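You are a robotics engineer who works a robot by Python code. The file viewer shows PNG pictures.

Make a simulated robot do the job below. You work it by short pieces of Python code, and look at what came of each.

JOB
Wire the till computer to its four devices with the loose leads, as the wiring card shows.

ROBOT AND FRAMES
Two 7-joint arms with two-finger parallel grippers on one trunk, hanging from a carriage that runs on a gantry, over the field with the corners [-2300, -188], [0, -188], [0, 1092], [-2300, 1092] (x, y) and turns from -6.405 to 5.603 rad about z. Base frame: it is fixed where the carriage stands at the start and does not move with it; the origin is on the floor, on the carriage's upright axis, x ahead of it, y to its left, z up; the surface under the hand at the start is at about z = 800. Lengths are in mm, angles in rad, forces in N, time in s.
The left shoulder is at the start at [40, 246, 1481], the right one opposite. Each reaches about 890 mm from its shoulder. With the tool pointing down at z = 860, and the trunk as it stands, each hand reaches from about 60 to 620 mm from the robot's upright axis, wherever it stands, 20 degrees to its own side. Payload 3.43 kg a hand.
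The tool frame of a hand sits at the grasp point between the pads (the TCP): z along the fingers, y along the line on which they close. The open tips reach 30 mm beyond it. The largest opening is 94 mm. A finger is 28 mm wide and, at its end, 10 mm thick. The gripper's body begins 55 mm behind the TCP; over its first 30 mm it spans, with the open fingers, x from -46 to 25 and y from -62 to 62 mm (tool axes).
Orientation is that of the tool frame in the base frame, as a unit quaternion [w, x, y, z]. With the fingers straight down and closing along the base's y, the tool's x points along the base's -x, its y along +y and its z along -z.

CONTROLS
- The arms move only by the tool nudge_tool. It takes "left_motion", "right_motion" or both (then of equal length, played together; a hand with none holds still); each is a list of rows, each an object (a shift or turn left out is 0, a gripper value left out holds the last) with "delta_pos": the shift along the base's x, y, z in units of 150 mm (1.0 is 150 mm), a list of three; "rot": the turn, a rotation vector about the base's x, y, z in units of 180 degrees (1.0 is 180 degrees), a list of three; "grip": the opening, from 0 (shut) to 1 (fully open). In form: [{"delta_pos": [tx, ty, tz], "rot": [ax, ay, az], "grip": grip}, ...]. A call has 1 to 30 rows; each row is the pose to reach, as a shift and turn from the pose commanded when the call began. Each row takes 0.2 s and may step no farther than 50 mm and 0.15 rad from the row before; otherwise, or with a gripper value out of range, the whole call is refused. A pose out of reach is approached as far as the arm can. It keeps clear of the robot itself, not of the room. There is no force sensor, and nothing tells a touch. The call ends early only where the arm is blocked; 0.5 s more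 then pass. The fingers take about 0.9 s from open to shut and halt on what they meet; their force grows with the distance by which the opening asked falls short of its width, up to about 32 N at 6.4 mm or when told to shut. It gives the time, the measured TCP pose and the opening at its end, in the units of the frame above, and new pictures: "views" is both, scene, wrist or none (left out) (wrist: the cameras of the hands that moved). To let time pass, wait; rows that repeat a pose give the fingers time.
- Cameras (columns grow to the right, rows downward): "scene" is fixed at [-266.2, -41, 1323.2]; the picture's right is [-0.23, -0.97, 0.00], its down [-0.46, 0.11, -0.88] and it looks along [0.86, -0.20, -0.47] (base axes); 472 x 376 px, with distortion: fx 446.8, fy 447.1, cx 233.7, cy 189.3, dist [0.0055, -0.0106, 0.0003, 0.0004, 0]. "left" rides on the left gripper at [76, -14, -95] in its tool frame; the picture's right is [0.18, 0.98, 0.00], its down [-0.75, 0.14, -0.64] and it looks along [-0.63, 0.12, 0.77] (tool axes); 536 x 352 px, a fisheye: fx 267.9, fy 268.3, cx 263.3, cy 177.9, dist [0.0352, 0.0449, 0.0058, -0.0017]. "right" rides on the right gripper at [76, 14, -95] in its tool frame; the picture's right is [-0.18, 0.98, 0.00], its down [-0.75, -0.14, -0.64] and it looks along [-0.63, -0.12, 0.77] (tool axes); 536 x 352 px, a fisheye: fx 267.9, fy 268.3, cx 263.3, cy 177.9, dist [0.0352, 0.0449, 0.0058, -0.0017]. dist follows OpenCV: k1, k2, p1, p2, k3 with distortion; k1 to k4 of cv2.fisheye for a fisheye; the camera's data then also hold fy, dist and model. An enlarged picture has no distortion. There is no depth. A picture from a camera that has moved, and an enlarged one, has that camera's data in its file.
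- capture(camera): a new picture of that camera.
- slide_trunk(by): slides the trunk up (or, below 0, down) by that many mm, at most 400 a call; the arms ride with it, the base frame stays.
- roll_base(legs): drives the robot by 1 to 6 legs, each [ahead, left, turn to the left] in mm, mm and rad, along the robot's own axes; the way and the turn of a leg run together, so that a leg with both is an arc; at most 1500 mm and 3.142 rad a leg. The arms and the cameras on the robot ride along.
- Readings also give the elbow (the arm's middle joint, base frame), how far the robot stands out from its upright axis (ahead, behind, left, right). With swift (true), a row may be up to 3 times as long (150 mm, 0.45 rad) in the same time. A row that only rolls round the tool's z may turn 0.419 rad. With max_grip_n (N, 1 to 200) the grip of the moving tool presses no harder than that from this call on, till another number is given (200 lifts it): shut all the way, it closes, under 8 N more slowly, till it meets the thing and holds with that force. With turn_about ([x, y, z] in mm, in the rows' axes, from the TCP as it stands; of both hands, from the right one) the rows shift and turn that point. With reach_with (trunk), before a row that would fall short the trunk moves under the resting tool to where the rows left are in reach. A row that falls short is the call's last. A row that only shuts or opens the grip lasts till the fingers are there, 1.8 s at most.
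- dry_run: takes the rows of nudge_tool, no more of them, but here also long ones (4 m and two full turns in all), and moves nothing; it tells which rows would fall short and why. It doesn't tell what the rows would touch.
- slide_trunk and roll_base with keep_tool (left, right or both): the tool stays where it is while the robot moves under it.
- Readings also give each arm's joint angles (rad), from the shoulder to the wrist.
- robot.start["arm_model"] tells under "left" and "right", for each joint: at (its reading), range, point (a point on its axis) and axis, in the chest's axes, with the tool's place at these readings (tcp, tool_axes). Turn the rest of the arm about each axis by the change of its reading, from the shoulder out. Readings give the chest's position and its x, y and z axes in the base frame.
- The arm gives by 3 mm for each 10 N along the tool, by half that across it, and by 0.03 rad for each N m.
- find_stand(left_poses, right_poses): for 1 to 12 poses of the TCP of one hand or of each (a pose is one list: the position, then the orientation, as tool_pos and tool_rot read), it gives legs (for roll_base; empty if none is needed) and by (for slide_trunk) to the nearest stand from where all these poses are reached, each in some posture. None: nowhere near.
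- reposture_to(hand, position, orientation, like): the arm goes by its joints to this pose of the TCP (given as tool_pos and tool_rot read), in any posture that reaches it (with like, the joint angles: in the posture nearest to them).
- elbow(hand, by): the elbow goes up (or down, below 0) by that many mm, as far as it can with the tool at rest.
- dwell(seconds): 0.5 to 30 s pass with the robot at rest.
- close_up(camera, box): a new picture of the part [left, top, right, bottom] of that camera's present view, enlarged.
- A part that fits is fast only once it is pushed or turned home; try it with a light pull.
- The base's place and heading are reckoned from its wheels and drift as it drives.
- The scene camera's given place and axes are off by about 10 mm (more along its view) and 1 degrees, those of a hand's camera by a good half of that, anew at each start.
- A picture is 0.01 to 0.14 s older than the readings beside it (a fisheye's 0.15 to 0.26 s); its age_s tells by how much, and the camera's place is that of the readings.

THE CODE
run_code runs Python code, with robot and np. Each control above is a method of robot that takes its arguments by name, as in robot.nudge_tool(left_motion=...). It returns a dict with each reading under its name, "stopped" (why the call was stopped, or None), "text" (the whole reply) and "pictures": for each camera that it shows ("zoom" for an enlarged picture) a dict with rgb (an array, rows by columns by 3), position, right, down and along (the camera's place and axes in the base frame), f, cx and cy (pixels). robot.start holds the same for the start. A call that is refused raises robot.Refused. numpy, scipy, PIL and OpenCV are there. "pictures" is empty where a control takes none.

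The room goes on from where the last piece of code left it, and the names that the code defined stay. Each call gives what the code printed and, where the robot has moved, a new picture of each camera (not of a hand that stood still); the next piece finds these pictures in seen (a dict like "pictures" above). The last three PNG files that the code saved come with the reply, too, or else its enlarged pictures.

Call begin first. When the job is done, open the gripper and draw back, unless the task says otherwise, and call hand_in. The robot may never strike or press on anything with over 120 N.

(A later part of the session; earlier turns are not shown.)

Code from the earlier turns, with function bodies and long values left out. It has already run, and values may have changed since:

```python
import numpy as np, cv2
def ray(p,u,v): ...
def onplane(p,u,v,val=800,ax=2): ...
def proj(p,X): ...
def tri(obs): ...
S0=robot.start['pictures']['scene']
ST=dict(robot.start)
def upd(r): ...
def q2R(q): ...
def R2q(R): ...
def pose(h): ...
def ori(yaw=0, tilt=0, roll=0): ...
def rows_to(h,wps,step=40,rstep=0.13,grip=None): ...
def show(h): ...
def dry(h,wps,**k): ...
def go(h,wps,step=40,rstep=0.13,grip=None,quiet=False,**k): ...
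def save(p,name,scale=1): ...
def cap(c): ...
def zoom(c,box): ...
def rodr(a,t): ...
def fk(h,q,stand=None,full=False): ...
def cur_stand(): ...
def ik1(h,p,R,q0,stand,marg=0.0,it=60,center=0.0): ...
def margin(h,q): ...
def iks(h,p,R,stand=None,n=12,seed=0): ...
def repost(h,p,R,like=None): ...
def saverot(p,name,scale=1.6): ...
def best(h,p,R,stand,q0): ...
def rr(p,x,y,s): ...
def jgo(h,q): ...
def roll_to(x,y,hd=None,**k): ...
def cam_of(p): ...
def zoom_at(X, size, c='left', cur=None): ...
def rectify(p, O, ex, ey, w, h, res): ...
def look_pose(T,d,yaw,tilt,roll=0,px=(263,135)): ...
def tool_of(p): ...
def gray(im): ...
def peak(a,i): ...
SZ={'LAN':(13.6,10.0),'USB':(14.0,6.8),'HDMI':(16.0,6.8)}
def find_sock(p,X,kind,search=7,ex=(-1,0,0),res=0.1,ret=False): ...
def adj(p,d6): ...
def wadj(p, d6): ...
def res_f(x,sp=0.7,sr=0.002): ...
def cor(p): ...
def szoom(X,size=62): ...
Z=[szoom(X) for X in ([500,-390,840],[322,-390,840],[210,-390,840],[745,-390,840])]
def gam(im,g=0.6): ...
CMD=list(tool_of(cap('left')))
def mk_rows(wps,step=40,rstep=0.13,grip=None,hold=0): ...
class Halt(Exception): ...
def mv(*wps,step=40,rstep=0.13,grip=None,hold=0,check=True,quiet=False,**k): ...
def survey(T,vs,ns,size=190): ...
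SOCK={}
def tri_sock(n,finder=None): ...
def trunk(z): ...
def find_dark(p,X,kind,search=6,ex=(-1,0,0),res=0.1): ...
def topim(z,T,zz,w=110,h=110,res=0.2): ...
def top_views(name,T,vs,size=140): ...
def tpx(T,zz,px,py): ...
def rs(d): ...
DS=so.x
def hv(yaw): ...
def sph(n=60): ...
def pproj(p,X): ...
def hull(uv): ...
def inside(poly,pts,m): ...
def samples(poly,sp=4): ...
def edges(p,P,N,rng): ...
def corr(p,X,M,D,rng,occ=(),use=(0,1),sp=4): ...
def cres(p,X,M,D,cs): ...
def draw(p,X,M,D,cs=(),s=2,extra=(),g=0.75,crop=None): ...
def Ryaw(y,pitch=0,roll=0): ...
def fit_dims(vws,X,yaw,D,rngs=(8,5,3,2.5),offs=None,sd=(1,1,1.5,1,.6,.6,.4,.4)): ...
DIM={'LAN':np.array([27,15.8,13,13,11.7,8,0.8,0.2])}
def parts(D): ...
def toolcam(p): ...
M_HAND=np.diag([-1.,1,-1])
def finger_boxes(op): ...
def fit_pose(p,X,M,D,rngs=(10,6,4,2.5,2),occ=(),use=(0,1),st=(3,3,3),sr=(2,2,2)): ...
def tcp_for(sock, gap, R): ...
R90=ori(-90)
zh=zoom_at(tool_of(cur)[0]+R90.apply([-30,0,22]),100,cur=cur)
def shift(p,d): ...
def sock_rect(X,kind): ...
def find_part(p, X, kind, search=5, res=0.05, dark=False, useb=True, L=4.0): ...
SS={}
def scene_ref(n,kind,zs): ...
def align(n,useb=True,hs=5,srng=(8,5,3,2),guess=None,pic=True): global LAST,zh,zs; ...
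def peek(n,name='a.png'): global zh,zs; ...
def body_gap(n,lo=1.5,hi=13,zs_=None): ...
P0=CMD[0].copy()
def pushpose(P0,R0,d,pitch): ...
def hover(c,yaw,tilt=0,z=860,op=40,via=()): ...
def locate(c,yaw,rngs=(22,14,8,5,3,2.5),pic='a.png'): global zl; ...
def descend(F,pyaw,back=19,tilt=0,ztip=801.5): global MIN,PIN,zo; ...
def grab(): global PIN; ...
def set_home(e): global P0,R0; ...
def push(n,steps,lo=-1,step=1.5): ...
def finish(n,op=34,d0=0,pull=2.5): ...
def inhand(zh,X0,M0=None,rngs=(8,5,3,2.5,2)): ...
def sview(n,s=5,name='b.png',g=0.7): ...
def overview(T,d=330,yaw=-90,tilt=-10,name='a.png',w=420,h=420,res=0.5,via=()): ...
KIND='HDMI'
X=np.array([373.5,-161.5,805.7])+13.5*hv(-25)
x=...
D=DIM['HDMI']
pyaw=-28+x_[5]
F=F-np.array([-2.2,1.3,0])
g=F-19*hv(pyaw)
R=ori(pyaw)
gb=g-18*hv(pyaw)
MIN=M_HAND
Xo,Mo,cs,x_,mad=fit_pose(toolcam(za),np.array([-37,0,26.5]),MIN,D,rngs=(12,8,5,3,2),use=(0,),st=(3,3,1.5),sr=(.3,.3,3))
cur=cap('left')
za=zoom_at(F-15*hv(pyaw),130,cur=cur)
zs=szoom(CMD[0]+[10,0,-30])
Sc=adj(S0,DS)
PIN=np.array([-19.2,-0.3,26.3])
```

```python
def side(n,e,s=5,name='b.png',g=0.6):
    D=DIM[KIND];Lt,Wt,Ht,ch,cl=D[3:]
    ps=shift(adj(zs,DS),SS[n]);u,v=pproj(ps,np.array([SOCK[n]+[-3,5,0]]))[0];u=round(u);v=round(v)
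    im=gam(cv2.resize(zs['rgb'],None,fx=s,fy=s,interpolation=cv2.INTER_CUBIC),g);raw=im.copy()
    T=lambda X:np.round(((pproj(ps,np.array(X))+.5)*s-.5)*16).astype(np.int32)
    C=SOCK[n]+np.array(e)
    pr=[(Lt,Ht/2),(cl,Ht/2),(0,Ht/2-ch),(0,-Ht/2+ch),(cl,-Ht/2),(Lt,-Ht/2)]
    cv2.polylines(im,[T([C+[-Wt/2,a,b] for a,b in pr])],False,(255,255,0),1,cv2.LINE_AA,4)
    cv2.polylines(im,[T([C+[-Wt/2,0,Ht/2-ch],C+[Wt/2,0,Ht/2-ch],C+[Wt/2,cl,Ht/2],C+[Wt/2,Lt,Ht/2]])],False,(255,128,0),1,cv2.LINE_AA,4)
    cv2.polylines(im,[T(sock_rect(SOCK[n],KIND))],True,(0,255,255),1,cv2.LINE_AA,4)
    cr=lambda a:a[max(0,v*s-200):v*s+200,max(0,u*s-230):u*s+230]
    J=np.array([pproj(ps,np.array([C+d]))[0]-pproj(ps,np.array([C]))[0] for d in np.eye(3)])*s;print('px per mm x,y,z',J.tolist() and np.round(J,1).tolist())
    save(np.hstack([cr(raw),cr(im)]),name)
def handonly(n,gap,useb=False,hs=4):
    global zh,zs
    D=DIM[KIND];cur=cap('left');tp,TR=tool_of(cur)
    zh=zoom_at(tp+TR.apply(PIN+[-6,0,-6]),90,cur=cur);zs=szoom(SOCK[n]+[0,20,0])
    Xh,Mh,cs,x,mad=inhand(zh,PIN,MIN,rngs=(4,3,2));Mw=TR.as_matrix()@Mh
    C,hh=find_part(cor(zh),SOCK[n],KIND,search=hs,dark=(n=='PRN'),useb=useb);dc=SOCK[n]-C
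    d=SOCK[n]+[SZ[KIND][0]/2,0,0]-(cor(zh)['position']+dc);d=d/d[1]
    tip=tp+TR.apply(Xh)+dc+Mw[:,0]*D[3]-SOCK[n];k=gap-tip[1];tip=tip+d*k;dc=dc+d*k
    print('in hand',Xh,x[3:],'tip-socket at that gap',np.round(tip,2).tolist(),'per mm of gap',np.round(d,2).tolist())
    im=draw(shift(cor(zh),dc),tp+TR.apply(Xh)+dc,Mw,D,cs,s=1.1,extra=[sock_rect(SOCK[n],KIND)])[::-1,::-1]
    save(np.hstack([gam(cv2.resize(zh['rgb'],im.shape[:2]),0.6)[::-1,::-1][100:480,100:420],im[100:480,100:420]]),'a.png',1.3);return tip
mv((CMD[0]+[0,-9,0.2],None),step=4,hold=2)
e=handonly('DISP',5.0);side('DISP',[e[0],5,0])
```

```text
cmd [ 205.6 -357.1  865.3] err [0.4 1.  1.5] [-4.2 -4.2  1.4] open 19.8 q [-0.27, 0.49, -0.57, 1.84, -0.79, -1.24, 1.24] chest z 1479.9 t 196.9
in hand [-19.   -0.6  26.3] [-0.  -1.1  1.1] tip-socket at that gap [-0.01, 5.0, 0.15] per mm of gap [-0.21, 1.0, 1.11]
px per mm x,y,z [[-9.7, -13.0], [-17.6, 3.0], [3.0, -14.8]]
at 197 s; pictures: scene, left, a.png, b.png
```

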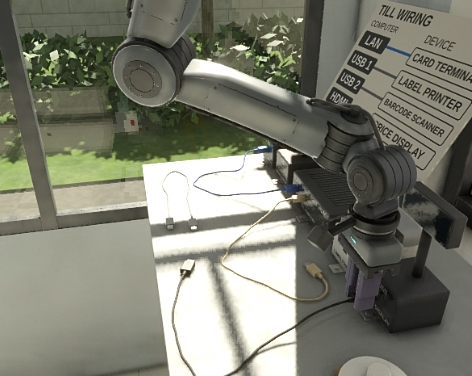

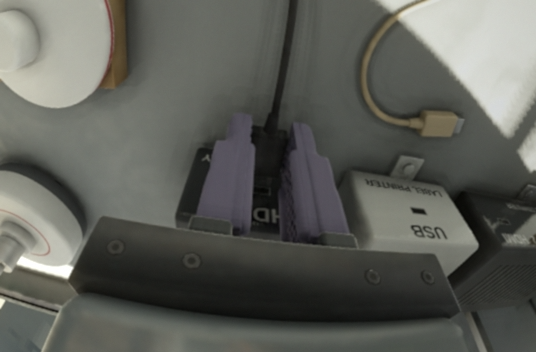

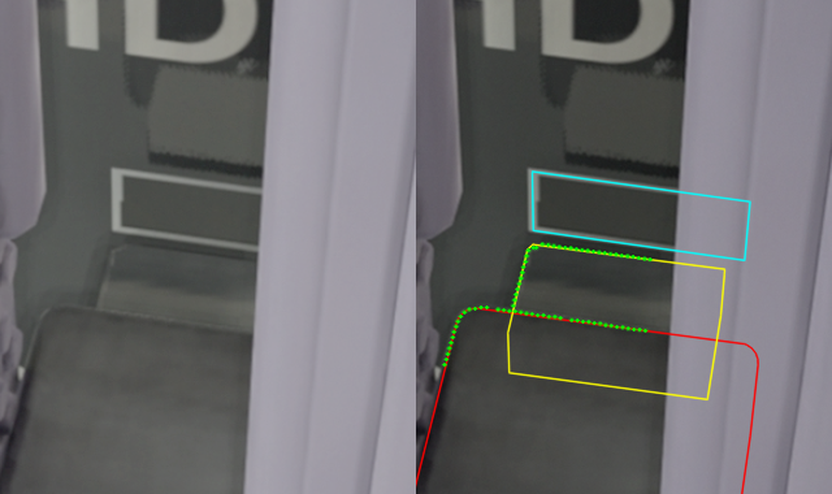

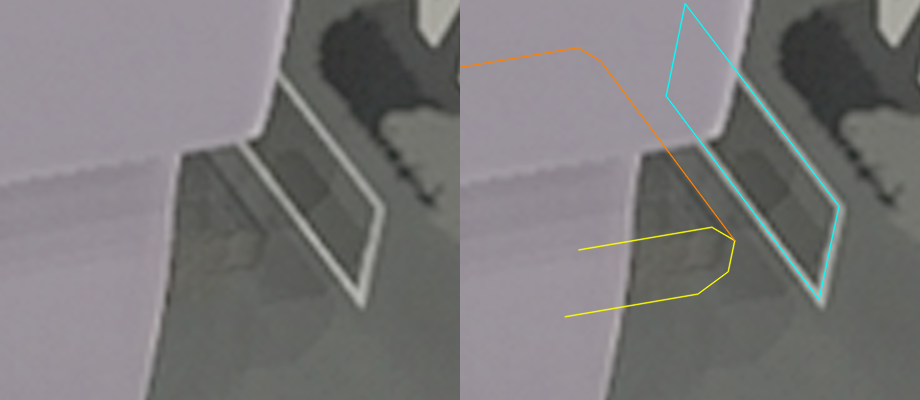

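```python
def side(n,e,s=6,name='b.png',navg=4,lohi=None):
    D=DIM[KIND];Lt,Wt,Ht,ch,cl=D[3:]
    zz=[szoom(SOCK[n]+[0,20,0]) for i in range(navg)];rgb=np.mean([z['rgb'].astype(np.float32) for z in zz],0)
    ps=shift(adj(zz[0],DS),SS[n]);C=SOCK[n]+np.array(e);u,v=pproj(ps,np.array([C+[-Wt/2,1,0]]))[0];u=round(u);v=round(v)
    reg=rgb[v-10:v+10,u-8:u+8].mean(2);lo,hi=lohi or (np.percentile(reg,2)-3,np.percentile(reg,90)+5)
    im=(np.clip((cv2.resize(rgb,None,fx=s,fy=s,interpolation=cv2.INTER_CUBIC)-lo)/(hi-lo),0,1)*255).astype(np.uint8);raw=im.copy()
    T=lambda X:np.round(((pproj(ps,np.array(X))+.5)*s-.5)*16).astype(np.int32)
    pr=[(Lt,Ht/2),(cl,Ht/2),(0,Ht/2-ch),(0,-Ht/2+ch),(cl,-Ht/2),(Lt,-Ht/2)]
    cv2.polylines(im,[T([C+[-Wt/2,a,b] for a,b in pr])],False,(255,255,0),1,cv2.LINE_AA,4)
    cv2.polylines(im,[T([C+[-Wt/2,0,Ht/2-ch],C+[Wt/2,0,Ht/2-ch],C+[Wt/2,cl,Ht/2],C+[Wt/2,Lt,Ht/2]])],False,(255,128,0),1,cv2.LINE_AA,4)
    cv2.polylines(im,[T(sock_rect(SOCK[n],KIND))],True,(0,255,255),1,cv2.LINE_AA,4)
    cr=lambda a:a[max(0,v*s-260):v*s+140,max(0,u*s-200):u*s+200]
    J=np.array([pproj(ps,np.array([C+d]))[0]-pproj(ps,np.array([C]))[0] for d in np.eye(3)])*s;print('px per mm x,y,z',np.round(J,1).tolist())
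    save(np.hstack([cr(raw),cr(im)]),name)
side('DISP',[0,5.3,0.3])
```

```text
px per mm x,y,z [[-11.6, -15.6], [-21.1, 3.6], [3.6, -17.7]]
at 197 s; pictures: b.png
```

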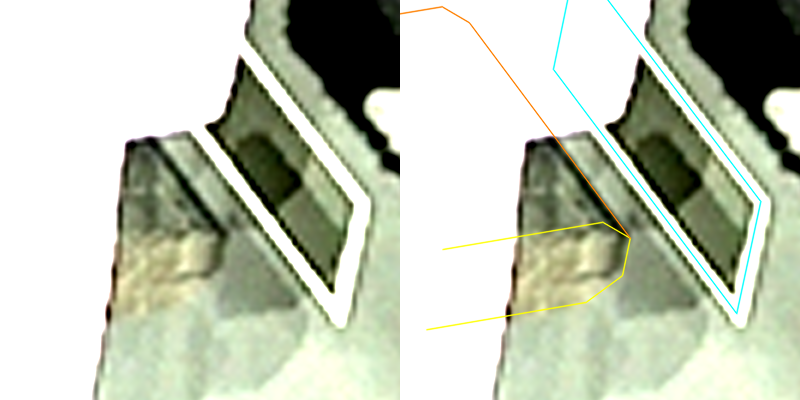

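```python
set_home([-0.1,5.5,0.35])
push('DISP',[(-6,0)])
```

```text
cmd [ 205.7 -365.6  864.9] err [-0.7  3.5  1.6] [-1.4 -4.2  1.4] open 19.8 q [-0.26, 0.47, -0.56, 1.82, -0.82, -1.25, 1.24] chest z 1479.9 t 198.6
in hand [-19.3  -0.3  26.3] [ 0.  -0.4  0. ]
d -6 gap [(5.5, 11.1), (0.45, 5.4), (1.05, 4.1)]
at 199 s; pictures: scene, left, a.png
```

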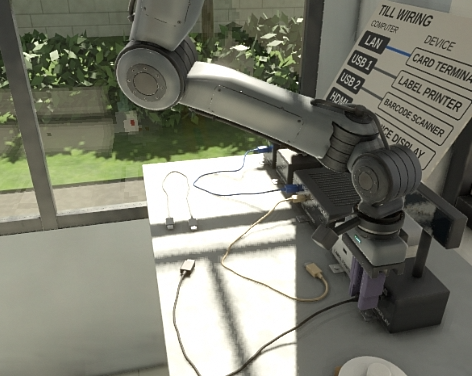

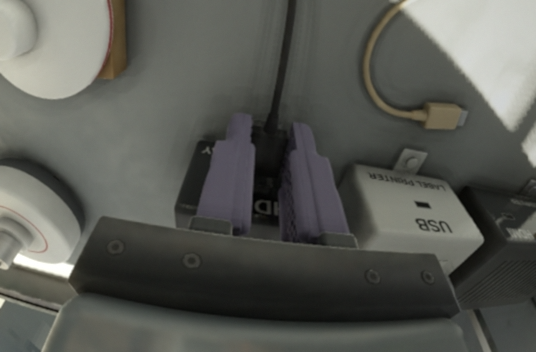

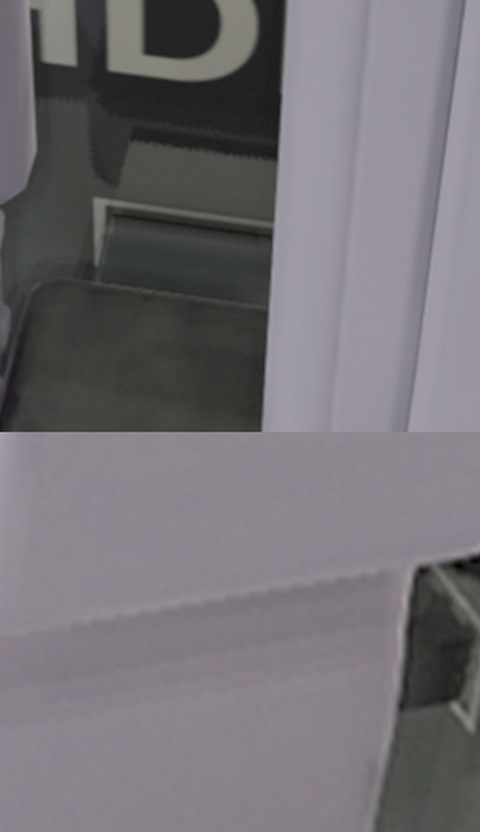

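```python
push('DISP',[(-1,-0.005),(4.5,-0.012)],step=1.2)
```

```text
cmd [ 205.7 -370.5  864.8] err [-0.9  4.2  0.5] [ 5.  -2.8  0. ] open 19.8 q [-0.25, 0.46, -0.55, 1.82, -0.83, -1.25, 1.24] chest z 1479.4 t 200.1
in hand [-19.1  -0.5  26.4] [-0.  -0.   3.1]
d -1 gap [(3.1, 13.5), (0.5, 4.4), (1.1, 3.6)]
cmd [ 205.7 -375.8  864.7] err [0.4 6.9 2.3] [ 3.5 -0.  -4.2] open 19.8 q [-0.24, 0.46, -0.55, 1.81, -0.83, -1.24, 1.23] chest z 1479.4 t 201.6
in hand [-19.2  -0.4  26.3] [-0. -0.  0.]
d 4.5 gap [(-0.45, 0.8), (0.5, 0.4), (3.4, 0.2)]
at 202 s; pictures: scene, left, a.png
```

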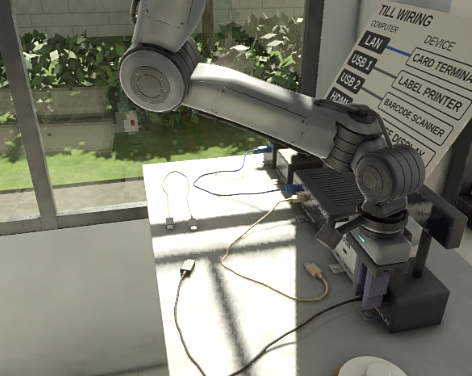

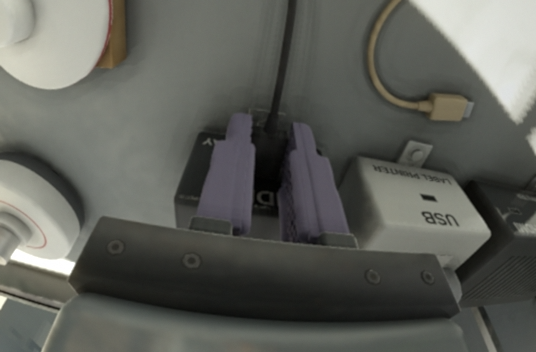

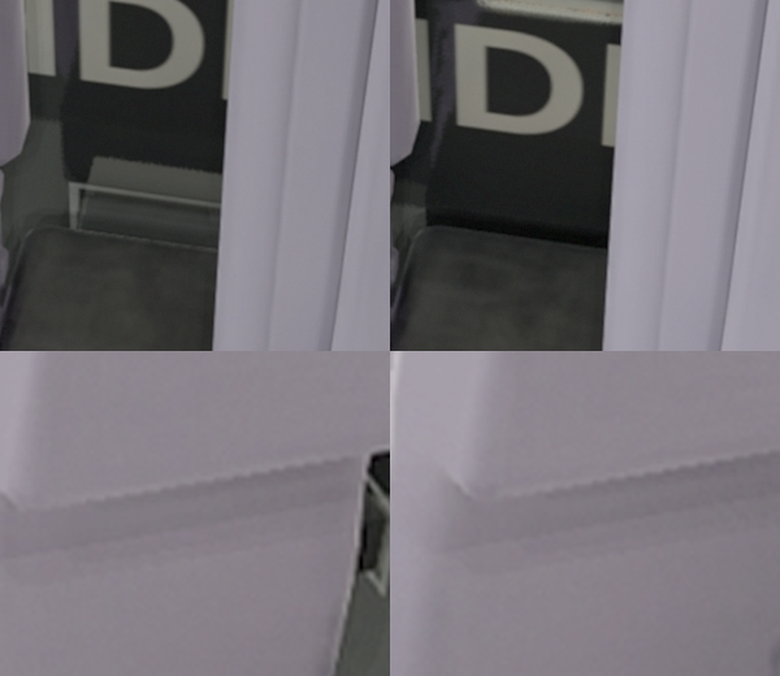

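```python
push('DISP',[(7.5,-0.014)],step=1.2)
finish('DISP',op=34,d0=-0.5,pull=2)
```

```text
cmd [ 205.7 -378.8  864.7] err [-0.6  7.8  1.7] [ 8.3  2.8 -5.7] open 19.8 q [-0.24, 0.44, -0.53, 1.8, -0.84, -1.25, 1.23] chest z 1479.6 t 202.7
in hand [-19.3  -0.7  26.3] [ 0. -0.  0.]
d 7.5 gap [(-0.55, 1.1), (0.55, 0.4), (4.6, 0.3)]
cmd [ 205.7 -369.2  865. ] err [-0.7 -1.9  1.5] [-5.4  1.4 -2.8] open 19.8 q [-0.25, 0.44, -0.53, 1.81, -0.84, -1.25, 1.23] chest z 1479.7 t 204.6
in hand [-19.3  -0.7  26.3] [-0. -0.  0.]
pull gap [(-0.6, 1.0), (0.6, 0.3), (8.8, 0.2)]
cmd [ 205.7 -371.1  864.9] err [-0.7  0.   1.6] [ 0.   0.  -2.8] open 19.8 q [-0.25, 0.44, -0.53, 1.8, -0.85, -1.25, 1.23] chest z 1479.8 t 205.4
cmd [ 205.7 -346.1  919.9] err [-1.2  1.4  1.1] [-1.4  1.4 -0. ] open 33.8 q [-0.45, 0.26, -0.23, 2.01, -1.14, -1.43, 1.23] chest z 1479.7 t 208.1
released gap [(-0.65, 2.1), (-0.1, 1.4), (0.75, 0.6)]
at 208 s; pictures: scene, left, a.png
```

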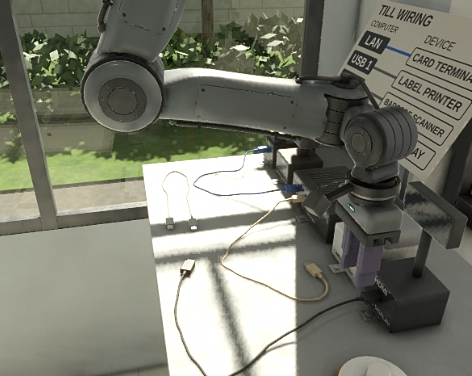

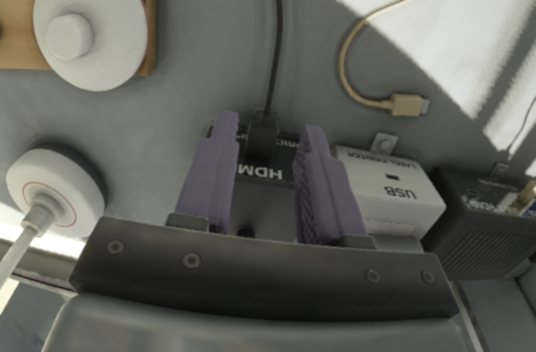

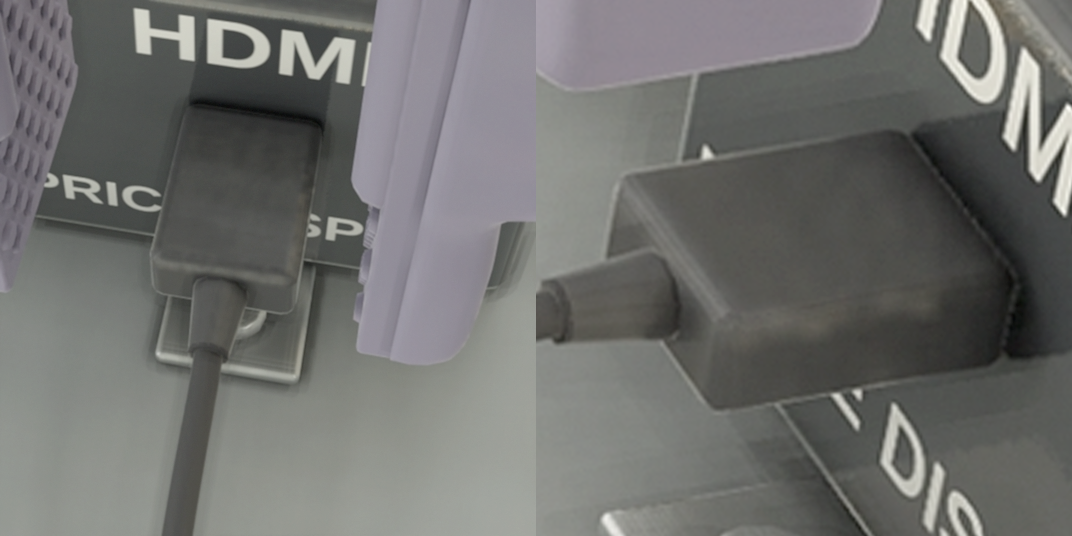

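```python
KIND='USB'
cur=cap('left');a=onplane(cor(cur),392,104,806);b=onplane(cor(cur),428,106,806);print(a,b,np.degrees(np.arctan2(*(b-a)[[1,0]])))
F,pyaw=hover([327,-335,810],12,op=32,via=[([260,-310,925],ori(-60))])
```

```text
[ 313.9 -336.5  806. ] [ 350.4 -328.6  806. ] 12.187664821910516
cmd [ 321.6 -336.1  860. ] err [-1.1  2.3  1.8] [ 2.6 -5.8 -1.2] open 31.9 q [-0.56, 0.1, 0.11, 1.86, -0.48, -1.27, 1.97] chest z 1480.5 t 212.3
front [ 341.6 -333.2  801.2] yaw 12.52 x [ 1.  -1.3 -3.5 -5.8 -1.7  0.5] mad 0.28 tp-CMD [-1.2 -0.1  0.5] n [148, 41]
at 212 s; pictures: scene, left, a.png
```

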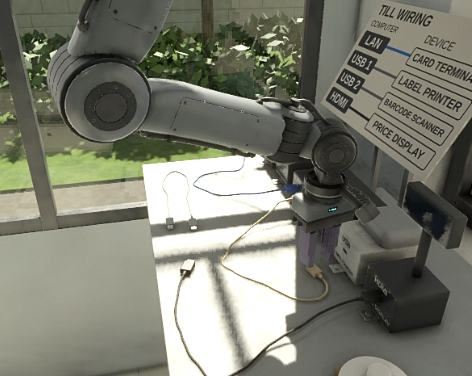

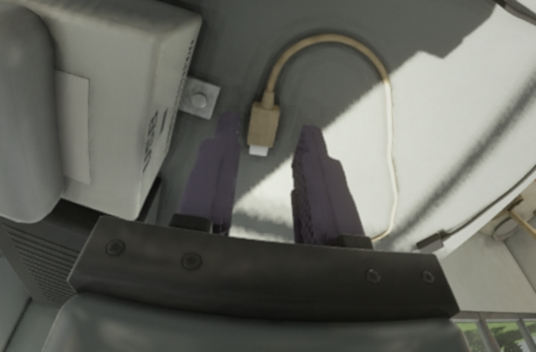

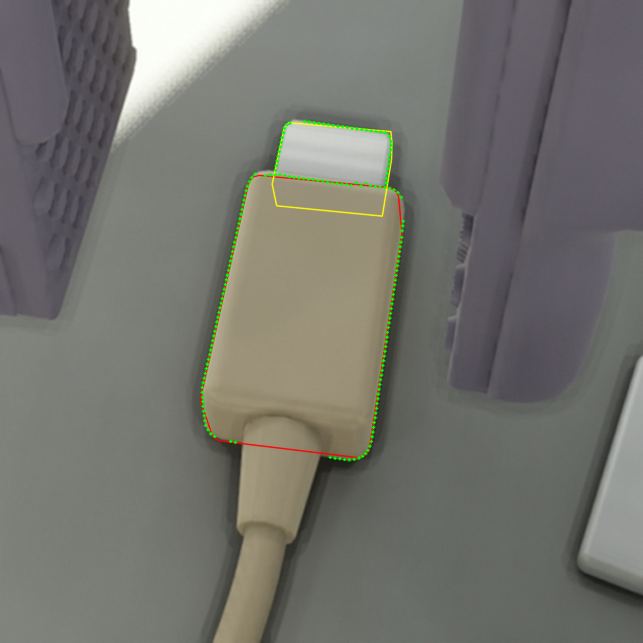

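```python
descend(F-2.0*hv(pyaw),12.3,back=20,ztip=800.3)
```

```text
cmd [ 321.3 -337.8  830.3] err [-0.4  2.9  1.1] [ 2.6 -5.7 -6.4] open 31.9 q [-0.53, 0.15, 0.04, 1.75, -0.4, -1.19, 1.96] chest z 1480.5 t 213.9
open: in tool [-20.8   0.1  28.2] expected [-20.    0.   25.5] [-3.8  0.7  0.9] 0.16
at 214 s; pictures: scene, left, b.png
```

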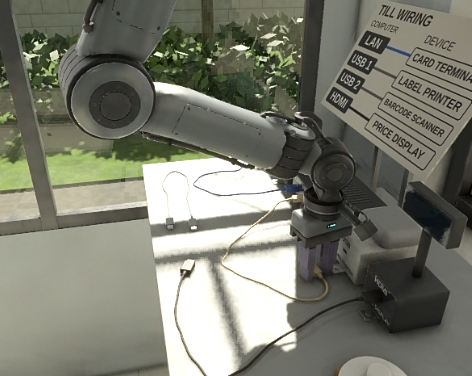

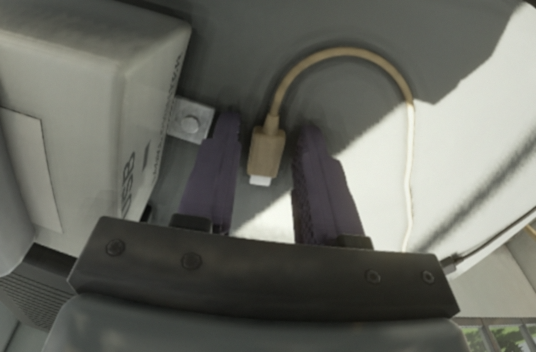

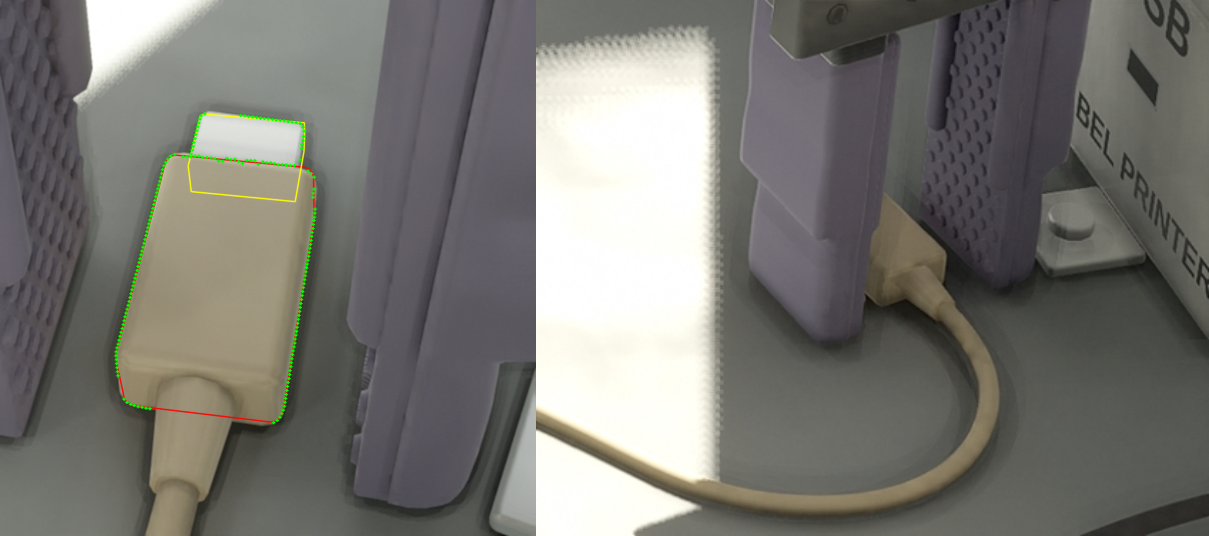

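```python
PIN=np.array([-20,-0.3,27])
scene_ref('PRN','USB',Z[1])
grab()
mv((CMD[0]+[0,10,40],None),([323,-300,892],ori(-45)),([324,-315,885],R90),(tcp_for('PRN',13,R90)+[1.5,-1.5,-1],R90),step=25,rstep=0.1,hold=2)
align('PRN',hs=7,srng=(10,6,4,3,2))
```

```text
scene ref PRN [-1.7  0.   0.5] [13.4  5.8] 12.2
cmd [ 321.3 -337.8  830.3] err [-0.4  2.8  1. ] [ 2.6 -5.7 -6.4] open 15.8 q [-0.53, 0.15, 0.04, 1.75, -0.4, -1.19, 1.96] chest z 1480.5 t 215.1
in hand [-20.1  -0.1  26.9] [ 0.  -1.5 -0.6] 0.26
cmd [ 324.3 -349.7  865.5] err [-1.4  0.6  1.3] [-4.2 -1.4 -2.8] open 15.8 q [-0.4, 0.5, -0.16, 1.81, -0.96, -1.1, 1.05] chest z 1479.1 t 221.3
in hand [-20.3  -0.2  26.8] [-0.   0.3  1.2] | frame shift [-1.4  0.   2. ] h 5.62 axis [0.019, -1.0, -0.003]
tip-socket hand [-2.34, 11.95, 1.55] scene [-2.34, 11.95, 0.68]
at 221 s; pictures: scene, left, b.png, a.png
```

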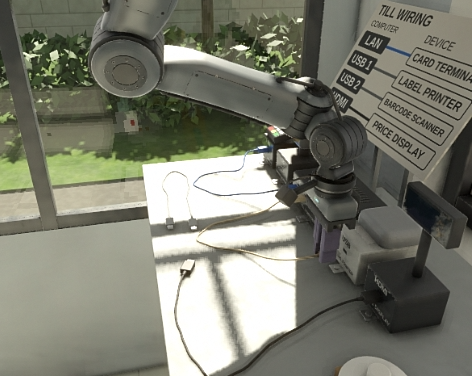

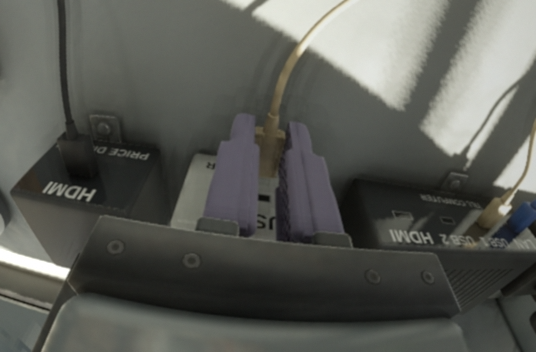

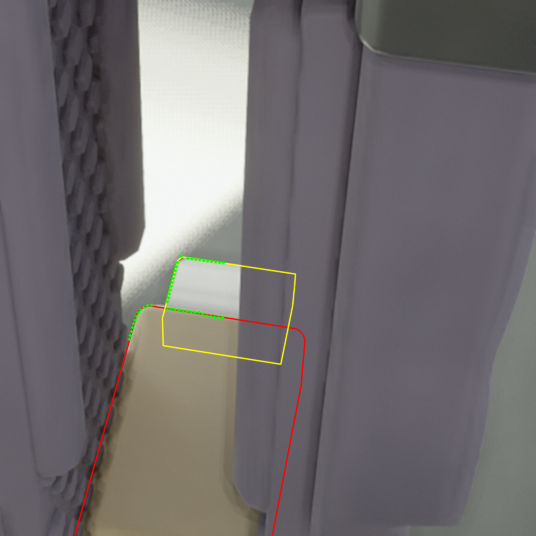

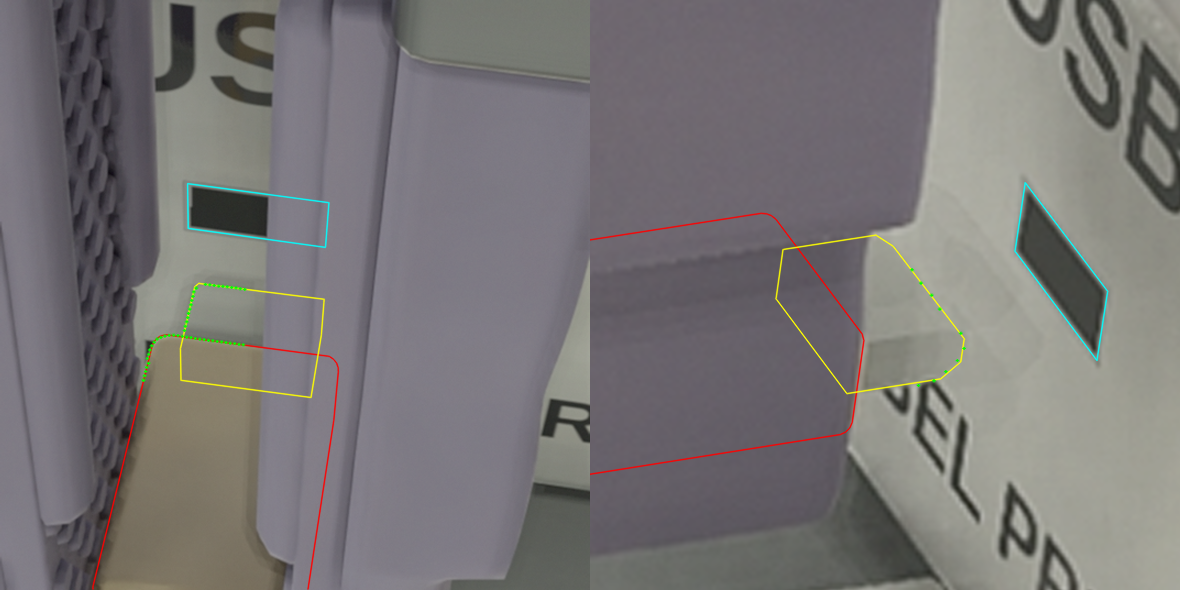

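```python
mv((CMD[0]+[2.2,-7,-0.9],None),step=4,hold=2)
e=handonly('PRN',5.0);side('PRN',[e[0],5,0])
```

```text
cmd [ 326.5 -356.7  864.6] err [-0.6  1.5  2. ] [-4.2  1.4 -2.8] open 15.8 q [-0.38, 0.49, -0.16, 1.8, -0.99, -1.11, 1.06] chest z 1479.1 t 222.3
in hand [-20.4  -0.2  26.9] [-0.   0.2  1.2] tip-socket at that gap [0.68, 5.0, 1.16] per mm of gap [-0.19, 1.0, 1.11]
px per mm x,y,z [[-8.8, -11.8], [-18.7, 2.7], [2.4, -16.4]]
at 222 s; pictures: scene, left, a.png, b.png
```

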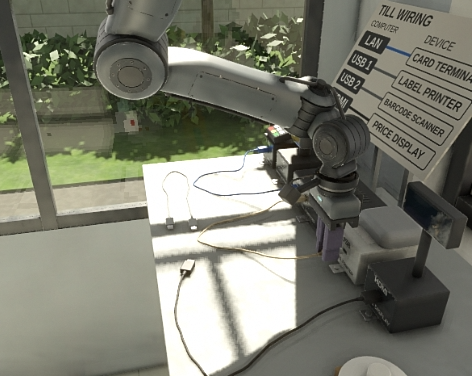

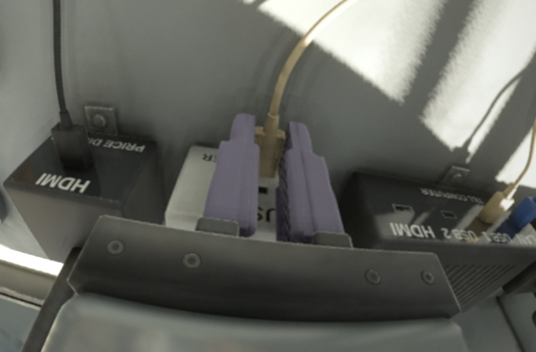

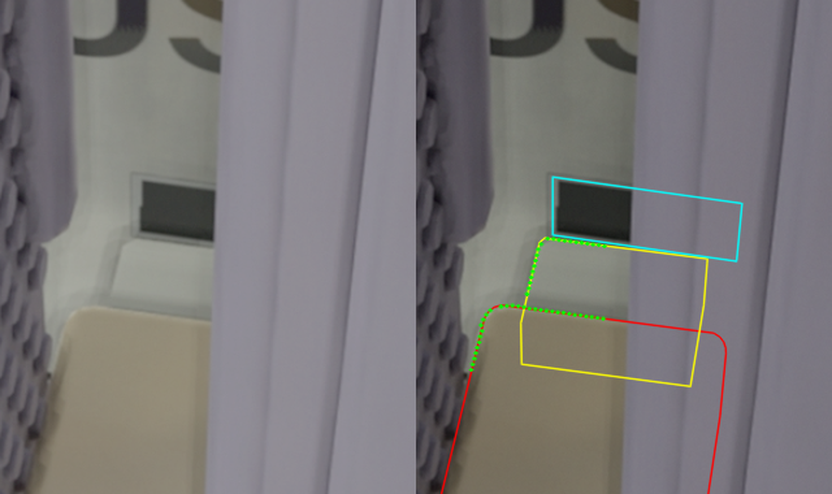

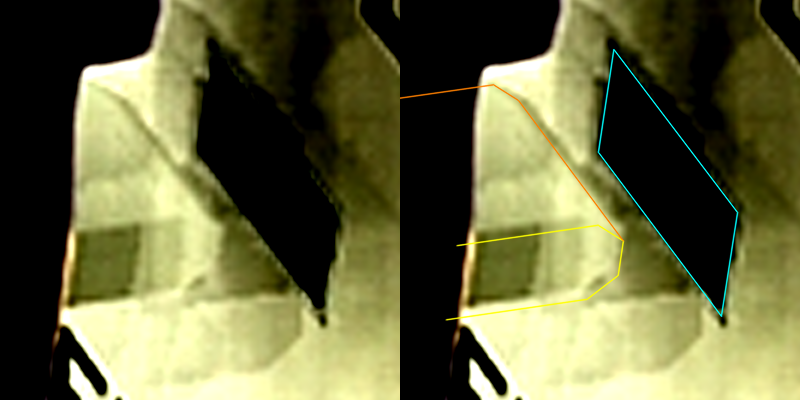

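```python
set_home([0.6,5.1,0.8])
mv(pushpose(P0,R0,-11.5,0),step=1.5,quiet=True)
push('PRN',[(-6,0)])
```

```text
cmd [ 325.9 -364.8  863.8] err [-0.   3.7  1.7] [-5.7 -0.  -2.8] open 15.8 q [-0.36, 0.48, -0.16, 1.78, -1.0, -1.11, 1.06] chest z 1479.2 t 224.3
in hand [-20.2  -0.3  26.7] [-0.   1.7  1.7]
d -6 gap [(9.1, 10.0), (0.2, 5.9), (1.55, 4.9)]
at 224 s; pictures: scene, left, a.png
```

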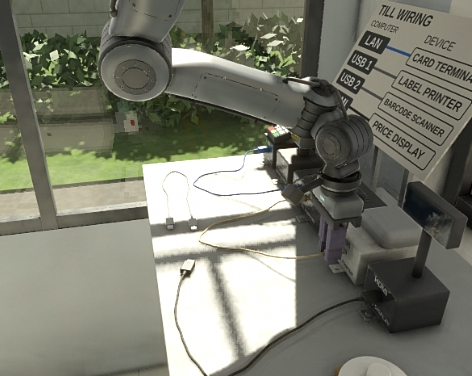

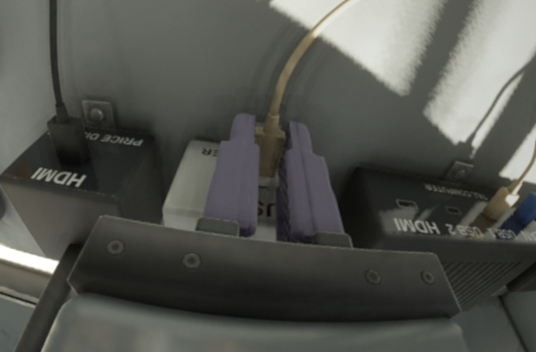

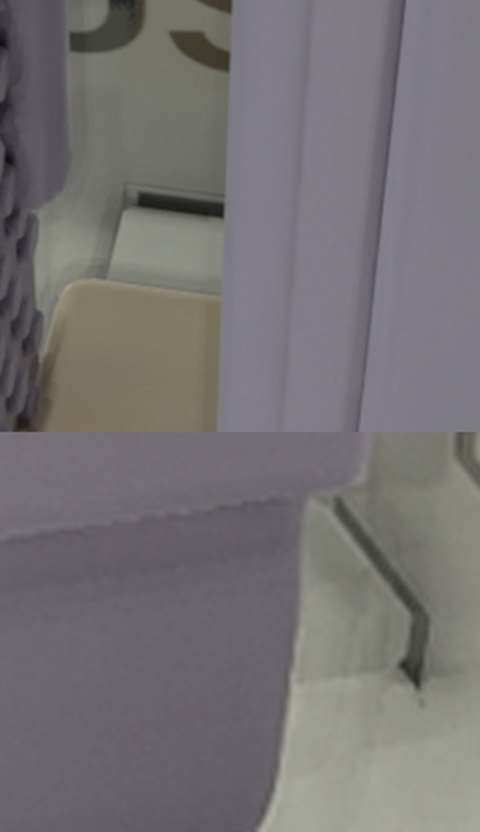

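```python
mv((CMD[0]+[0,4,0],None),step=1.5,quiet=True)
mv((CMD[0]+[-1.2,0.5,0],None),step=1.5,hold=2)
e=handonly('PRN',1.7);side('PRN',[e[0],1.7,0],lohi=(40,140))
```

```text
cmd [ 324.7 -360.3  863.8] err [0.4 2.  2. ] [-4.2 -1.4 -2.8] open 15.8 q [-0.37, 0.48, -0.16, 1.79, -0.99, -1.11, 1.06] chest z 1479.1 t 225.8
in hand [-20.2  -0.4  26.6] [-0.  -0.   1.1] tip-socket at that gap [-0.29, 1.7, -0.78] per mm of gap [-0.2, 1.0, 1.12]
px per mm x,y,z [[-8.9, -11.8], [-18.7, 2.7], [2.5, -16.4]]
at 226 s; pictures: scene, a.png, b.png
```

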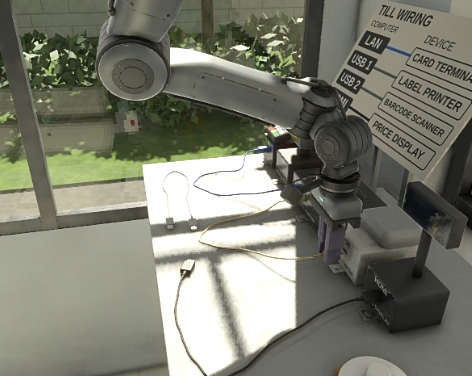

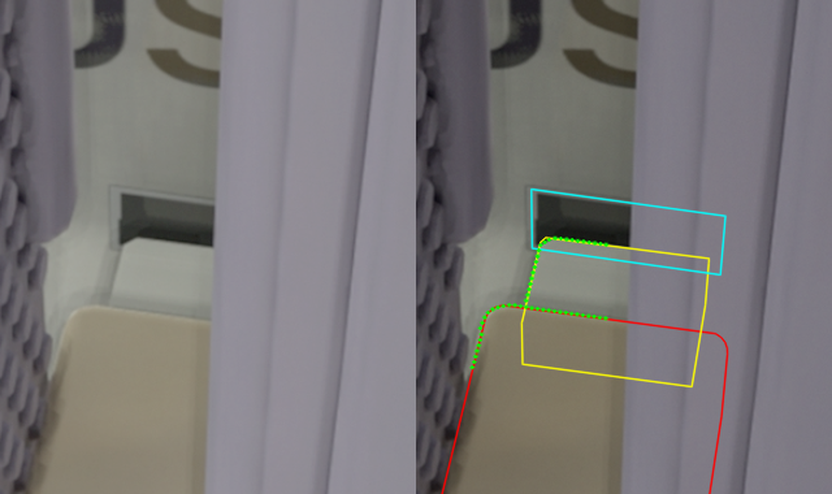

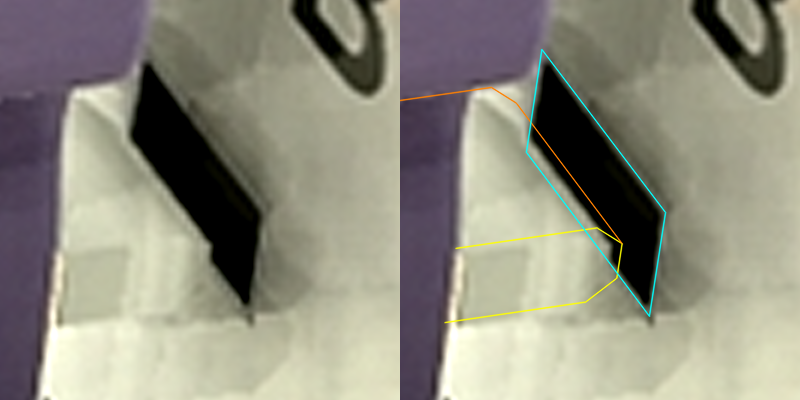

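```python
set_home([-0.2,2.2,-0.25])
push('PRN',[(-6.3,0)],step=1.0)
```

```text
cmd [ 324.9 -365.2  864. ] err [-1.7  3.3  2. ] [-1.4 -1.4 -2.8] open 15.8 q [-0.36, 0.48, -0.16, 1.78, -1.0, -1.12, 1.06] chest z 1479.1 t 227.3
in hand [-20.2  -0.3  26.7] [-0.   2.1  1.8]
d -6.3 gap [(7.55, 7.4), (0.5, 2.9), (4.3, 1.3)]
at 227 s; pictures: scene, left, a.png
```

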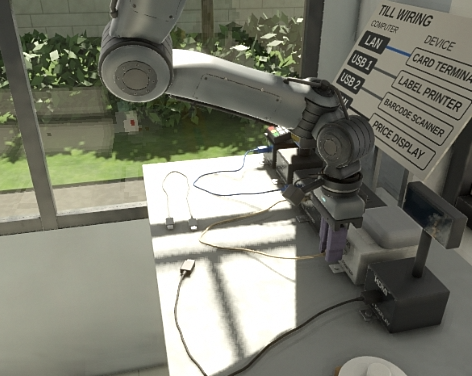

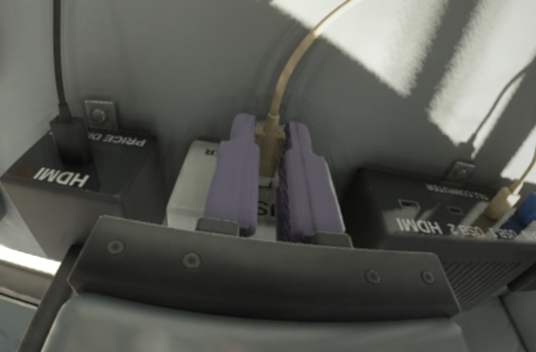

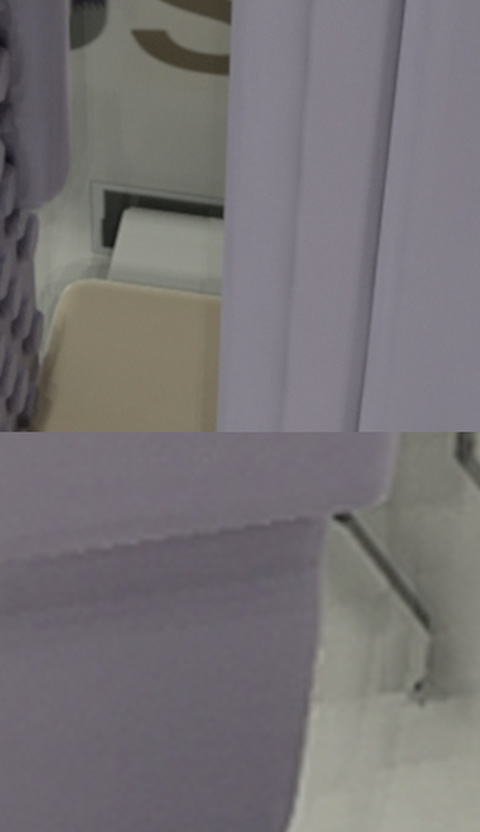

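```python
P0=P0+[1.5,0,0]
push('PRN',[(-6.3,0)],step=0.3)
```

```text
cmd [ 326.4 -365.2  864. ] err [-0.4  2.4  1.9] [-1.4  1.4 -4.2] open 15.8 q [-0.36, 0.48, -0.15, 1.78, -1.01, -1.11, 1.06] chest z 1479.1 t 228.8
in hand [-20.2  -0.3  26.8] [-0.   3.7  2.1]
d -6.3 gap [(7.15, 8.3), (0.6, 6.1), (0.1, 3.4)]
at 229 s; pictures: scene, a.png
```

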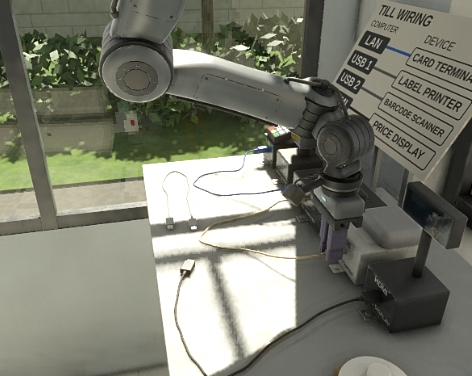

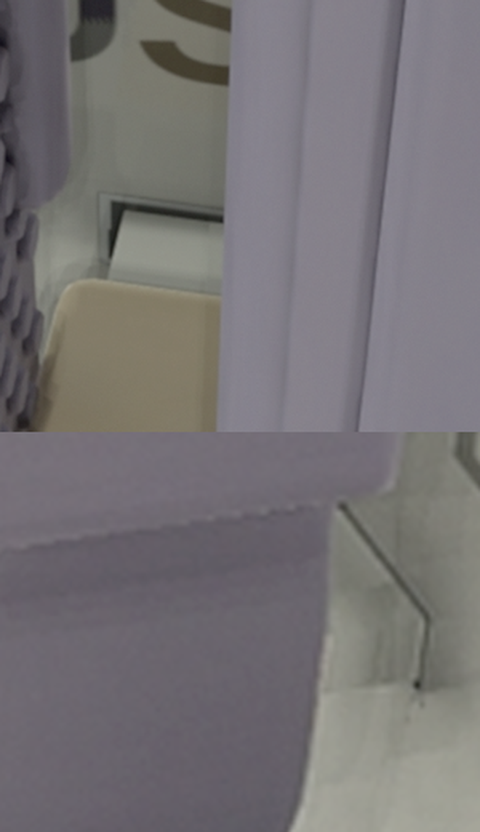

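```python
push('PRN',[(-2.5,-0.003)],step=1.0)
```

```text
cmd [ 326.4 -368.9  864. ] err [-0.7  4.9  2. ] [ 4.4  4.2 -5.7] open 15.7 q [-0.35, 0.47, -0.15, 1.77, -1.02, -1.12, 1.07] chest z 1480.2 t 230.3
in hand [-20.2  -0.2  26.8] [ 0.   2.1 -0. ]
d -2.5 gap [(6.25, 7.1), (0.25, 6.0), (0.8, 5.9)]
at 230 s; pictures: scene, a.png
```

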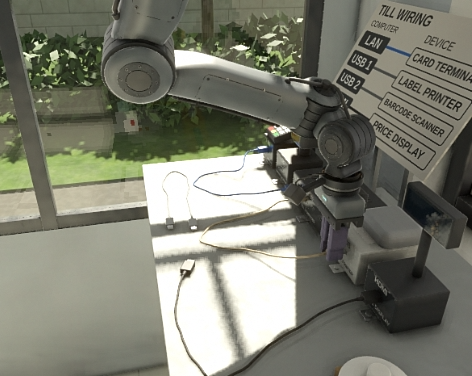

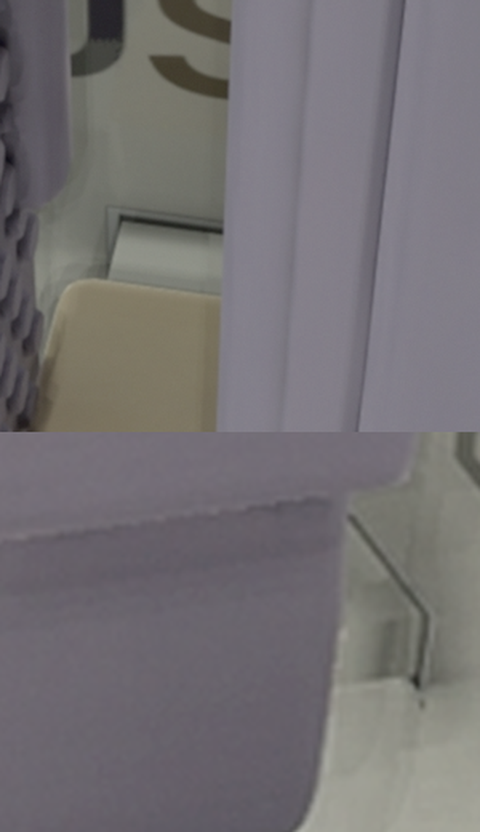

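```python
push('PRN',[(4.5,-0.011),(8,-0.014)],step=1.2)
```

```text
cmd [ 326.4 -375.7  863.8] err [-0.3  6.3  1.6] [ 6.8 -1.4 -2.8] open 15.7 q [-0.34, 0.47, -0.16, 1.76, -1.01, -1.12, 1.06] chest z 1480.1 t 232.2
in hand [-20.2  -0.6  26.8] [ 0.   0.  -0.4]
d 4.5 gap [(0.1, 4.9), (0.55, 4.4), (1.0, 4.0)]
cmd [ 326.4 -379.1  863.7] err [-0.2  9.1  2.1] [16.8 -0.  -2.8] open 15.7 q [-0.33, 0.46, -0.15, 1.76, -1.03, -1.13, 1.07] chest z 1478.7 t 233.3
in hand [-20.1  -0.4  26.8] [-0.  0.  0.]
d 8 gap [(-0.3, 3.7), (0.25, 0.6), (-0.8, 0.4)]
at 233 s; pictures: scene, left, a.png
```

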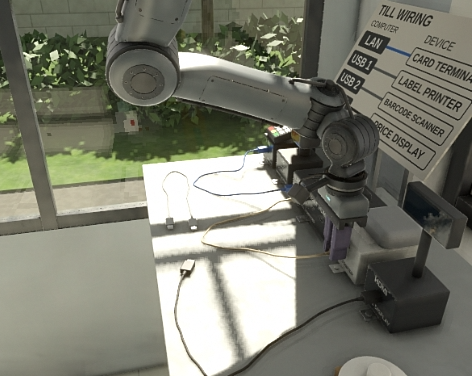

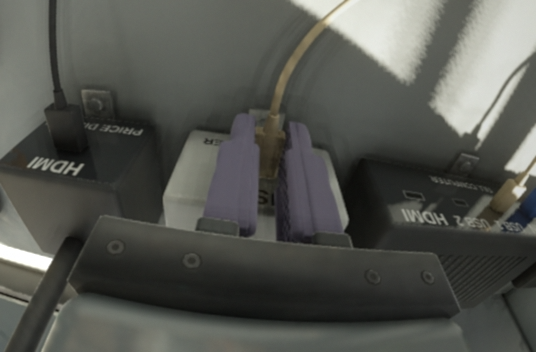

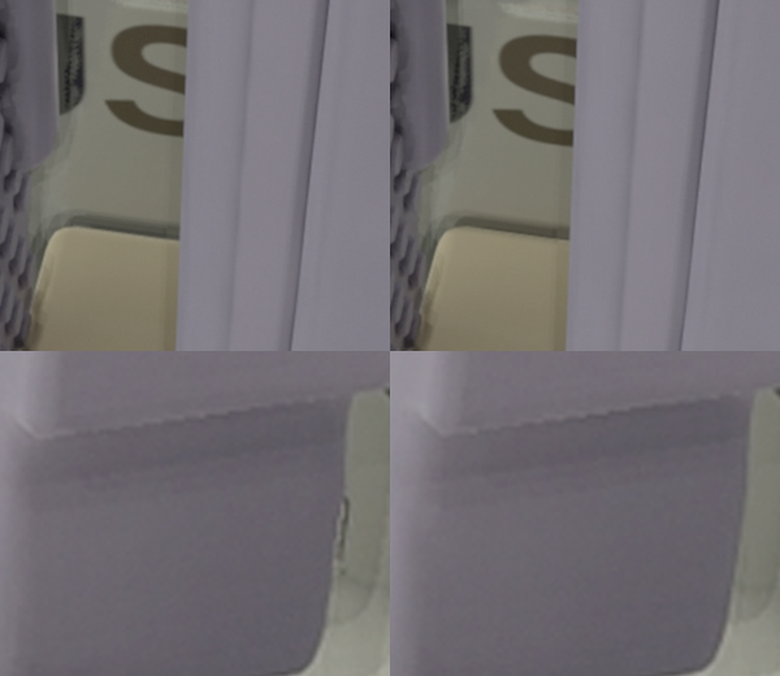

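```python
finish('PRN',op=32,d0=0.3,pull=2)
cur,z=overview([480,-180,805],d=300,yaw=-90,name='b.png',via=[([380,-290,960],None)],w=400,h=460)
```

```text
cmd [ 326.4 -369.9  864.1] err [-0.2  0.1  1.7] [-6.8  2.8  0. ] open 15.7 q [-0.34, 0.46, -0.15, 1.76, -1.02, -1.12, 1.06] chest z 1480.9 t 235.2
in hand [-20.1  -0.4  26.9] [-0.  0.  0.]
pull gap [(-0.3, 3.9), (0.3, 0.7), (-0.85, 0.5)]
cmd [ 326.4 -371.8  864. ] err [-0.2  1.9  1.9] [-0.   2.8 -4.2] open 15.7 q [-0.34, 0.46, -0.15, 1.76, -1.03, -1.13, 1.07] chest z 1481.0 t 235.8
cmd [ 326.4 -346.8  919. ] err [0.7 0.7 1.4] [-1.4 -4.2 -2.8] open 31.8 q [-0.39, 0.43, -0.01, 1.95, -1.44, -1.18, 1.38] chest z 1479.5 t 239.1
released gap [(-0.35, 6.9), (0.2, 5.1), (-0.8, 2.3)]
cmd [ 477.2 -197.8  995. ] err [1.2 1.3 1.5] [-3.2  4.3 -1. ] open 93.7 q [-1.06, 1.06, 0.42, 2.11, -1.27, -0.57, 1.48] chest z 1481.2 t 241.2
at 241 s; pictures: scene, left, a.png, b.png
```

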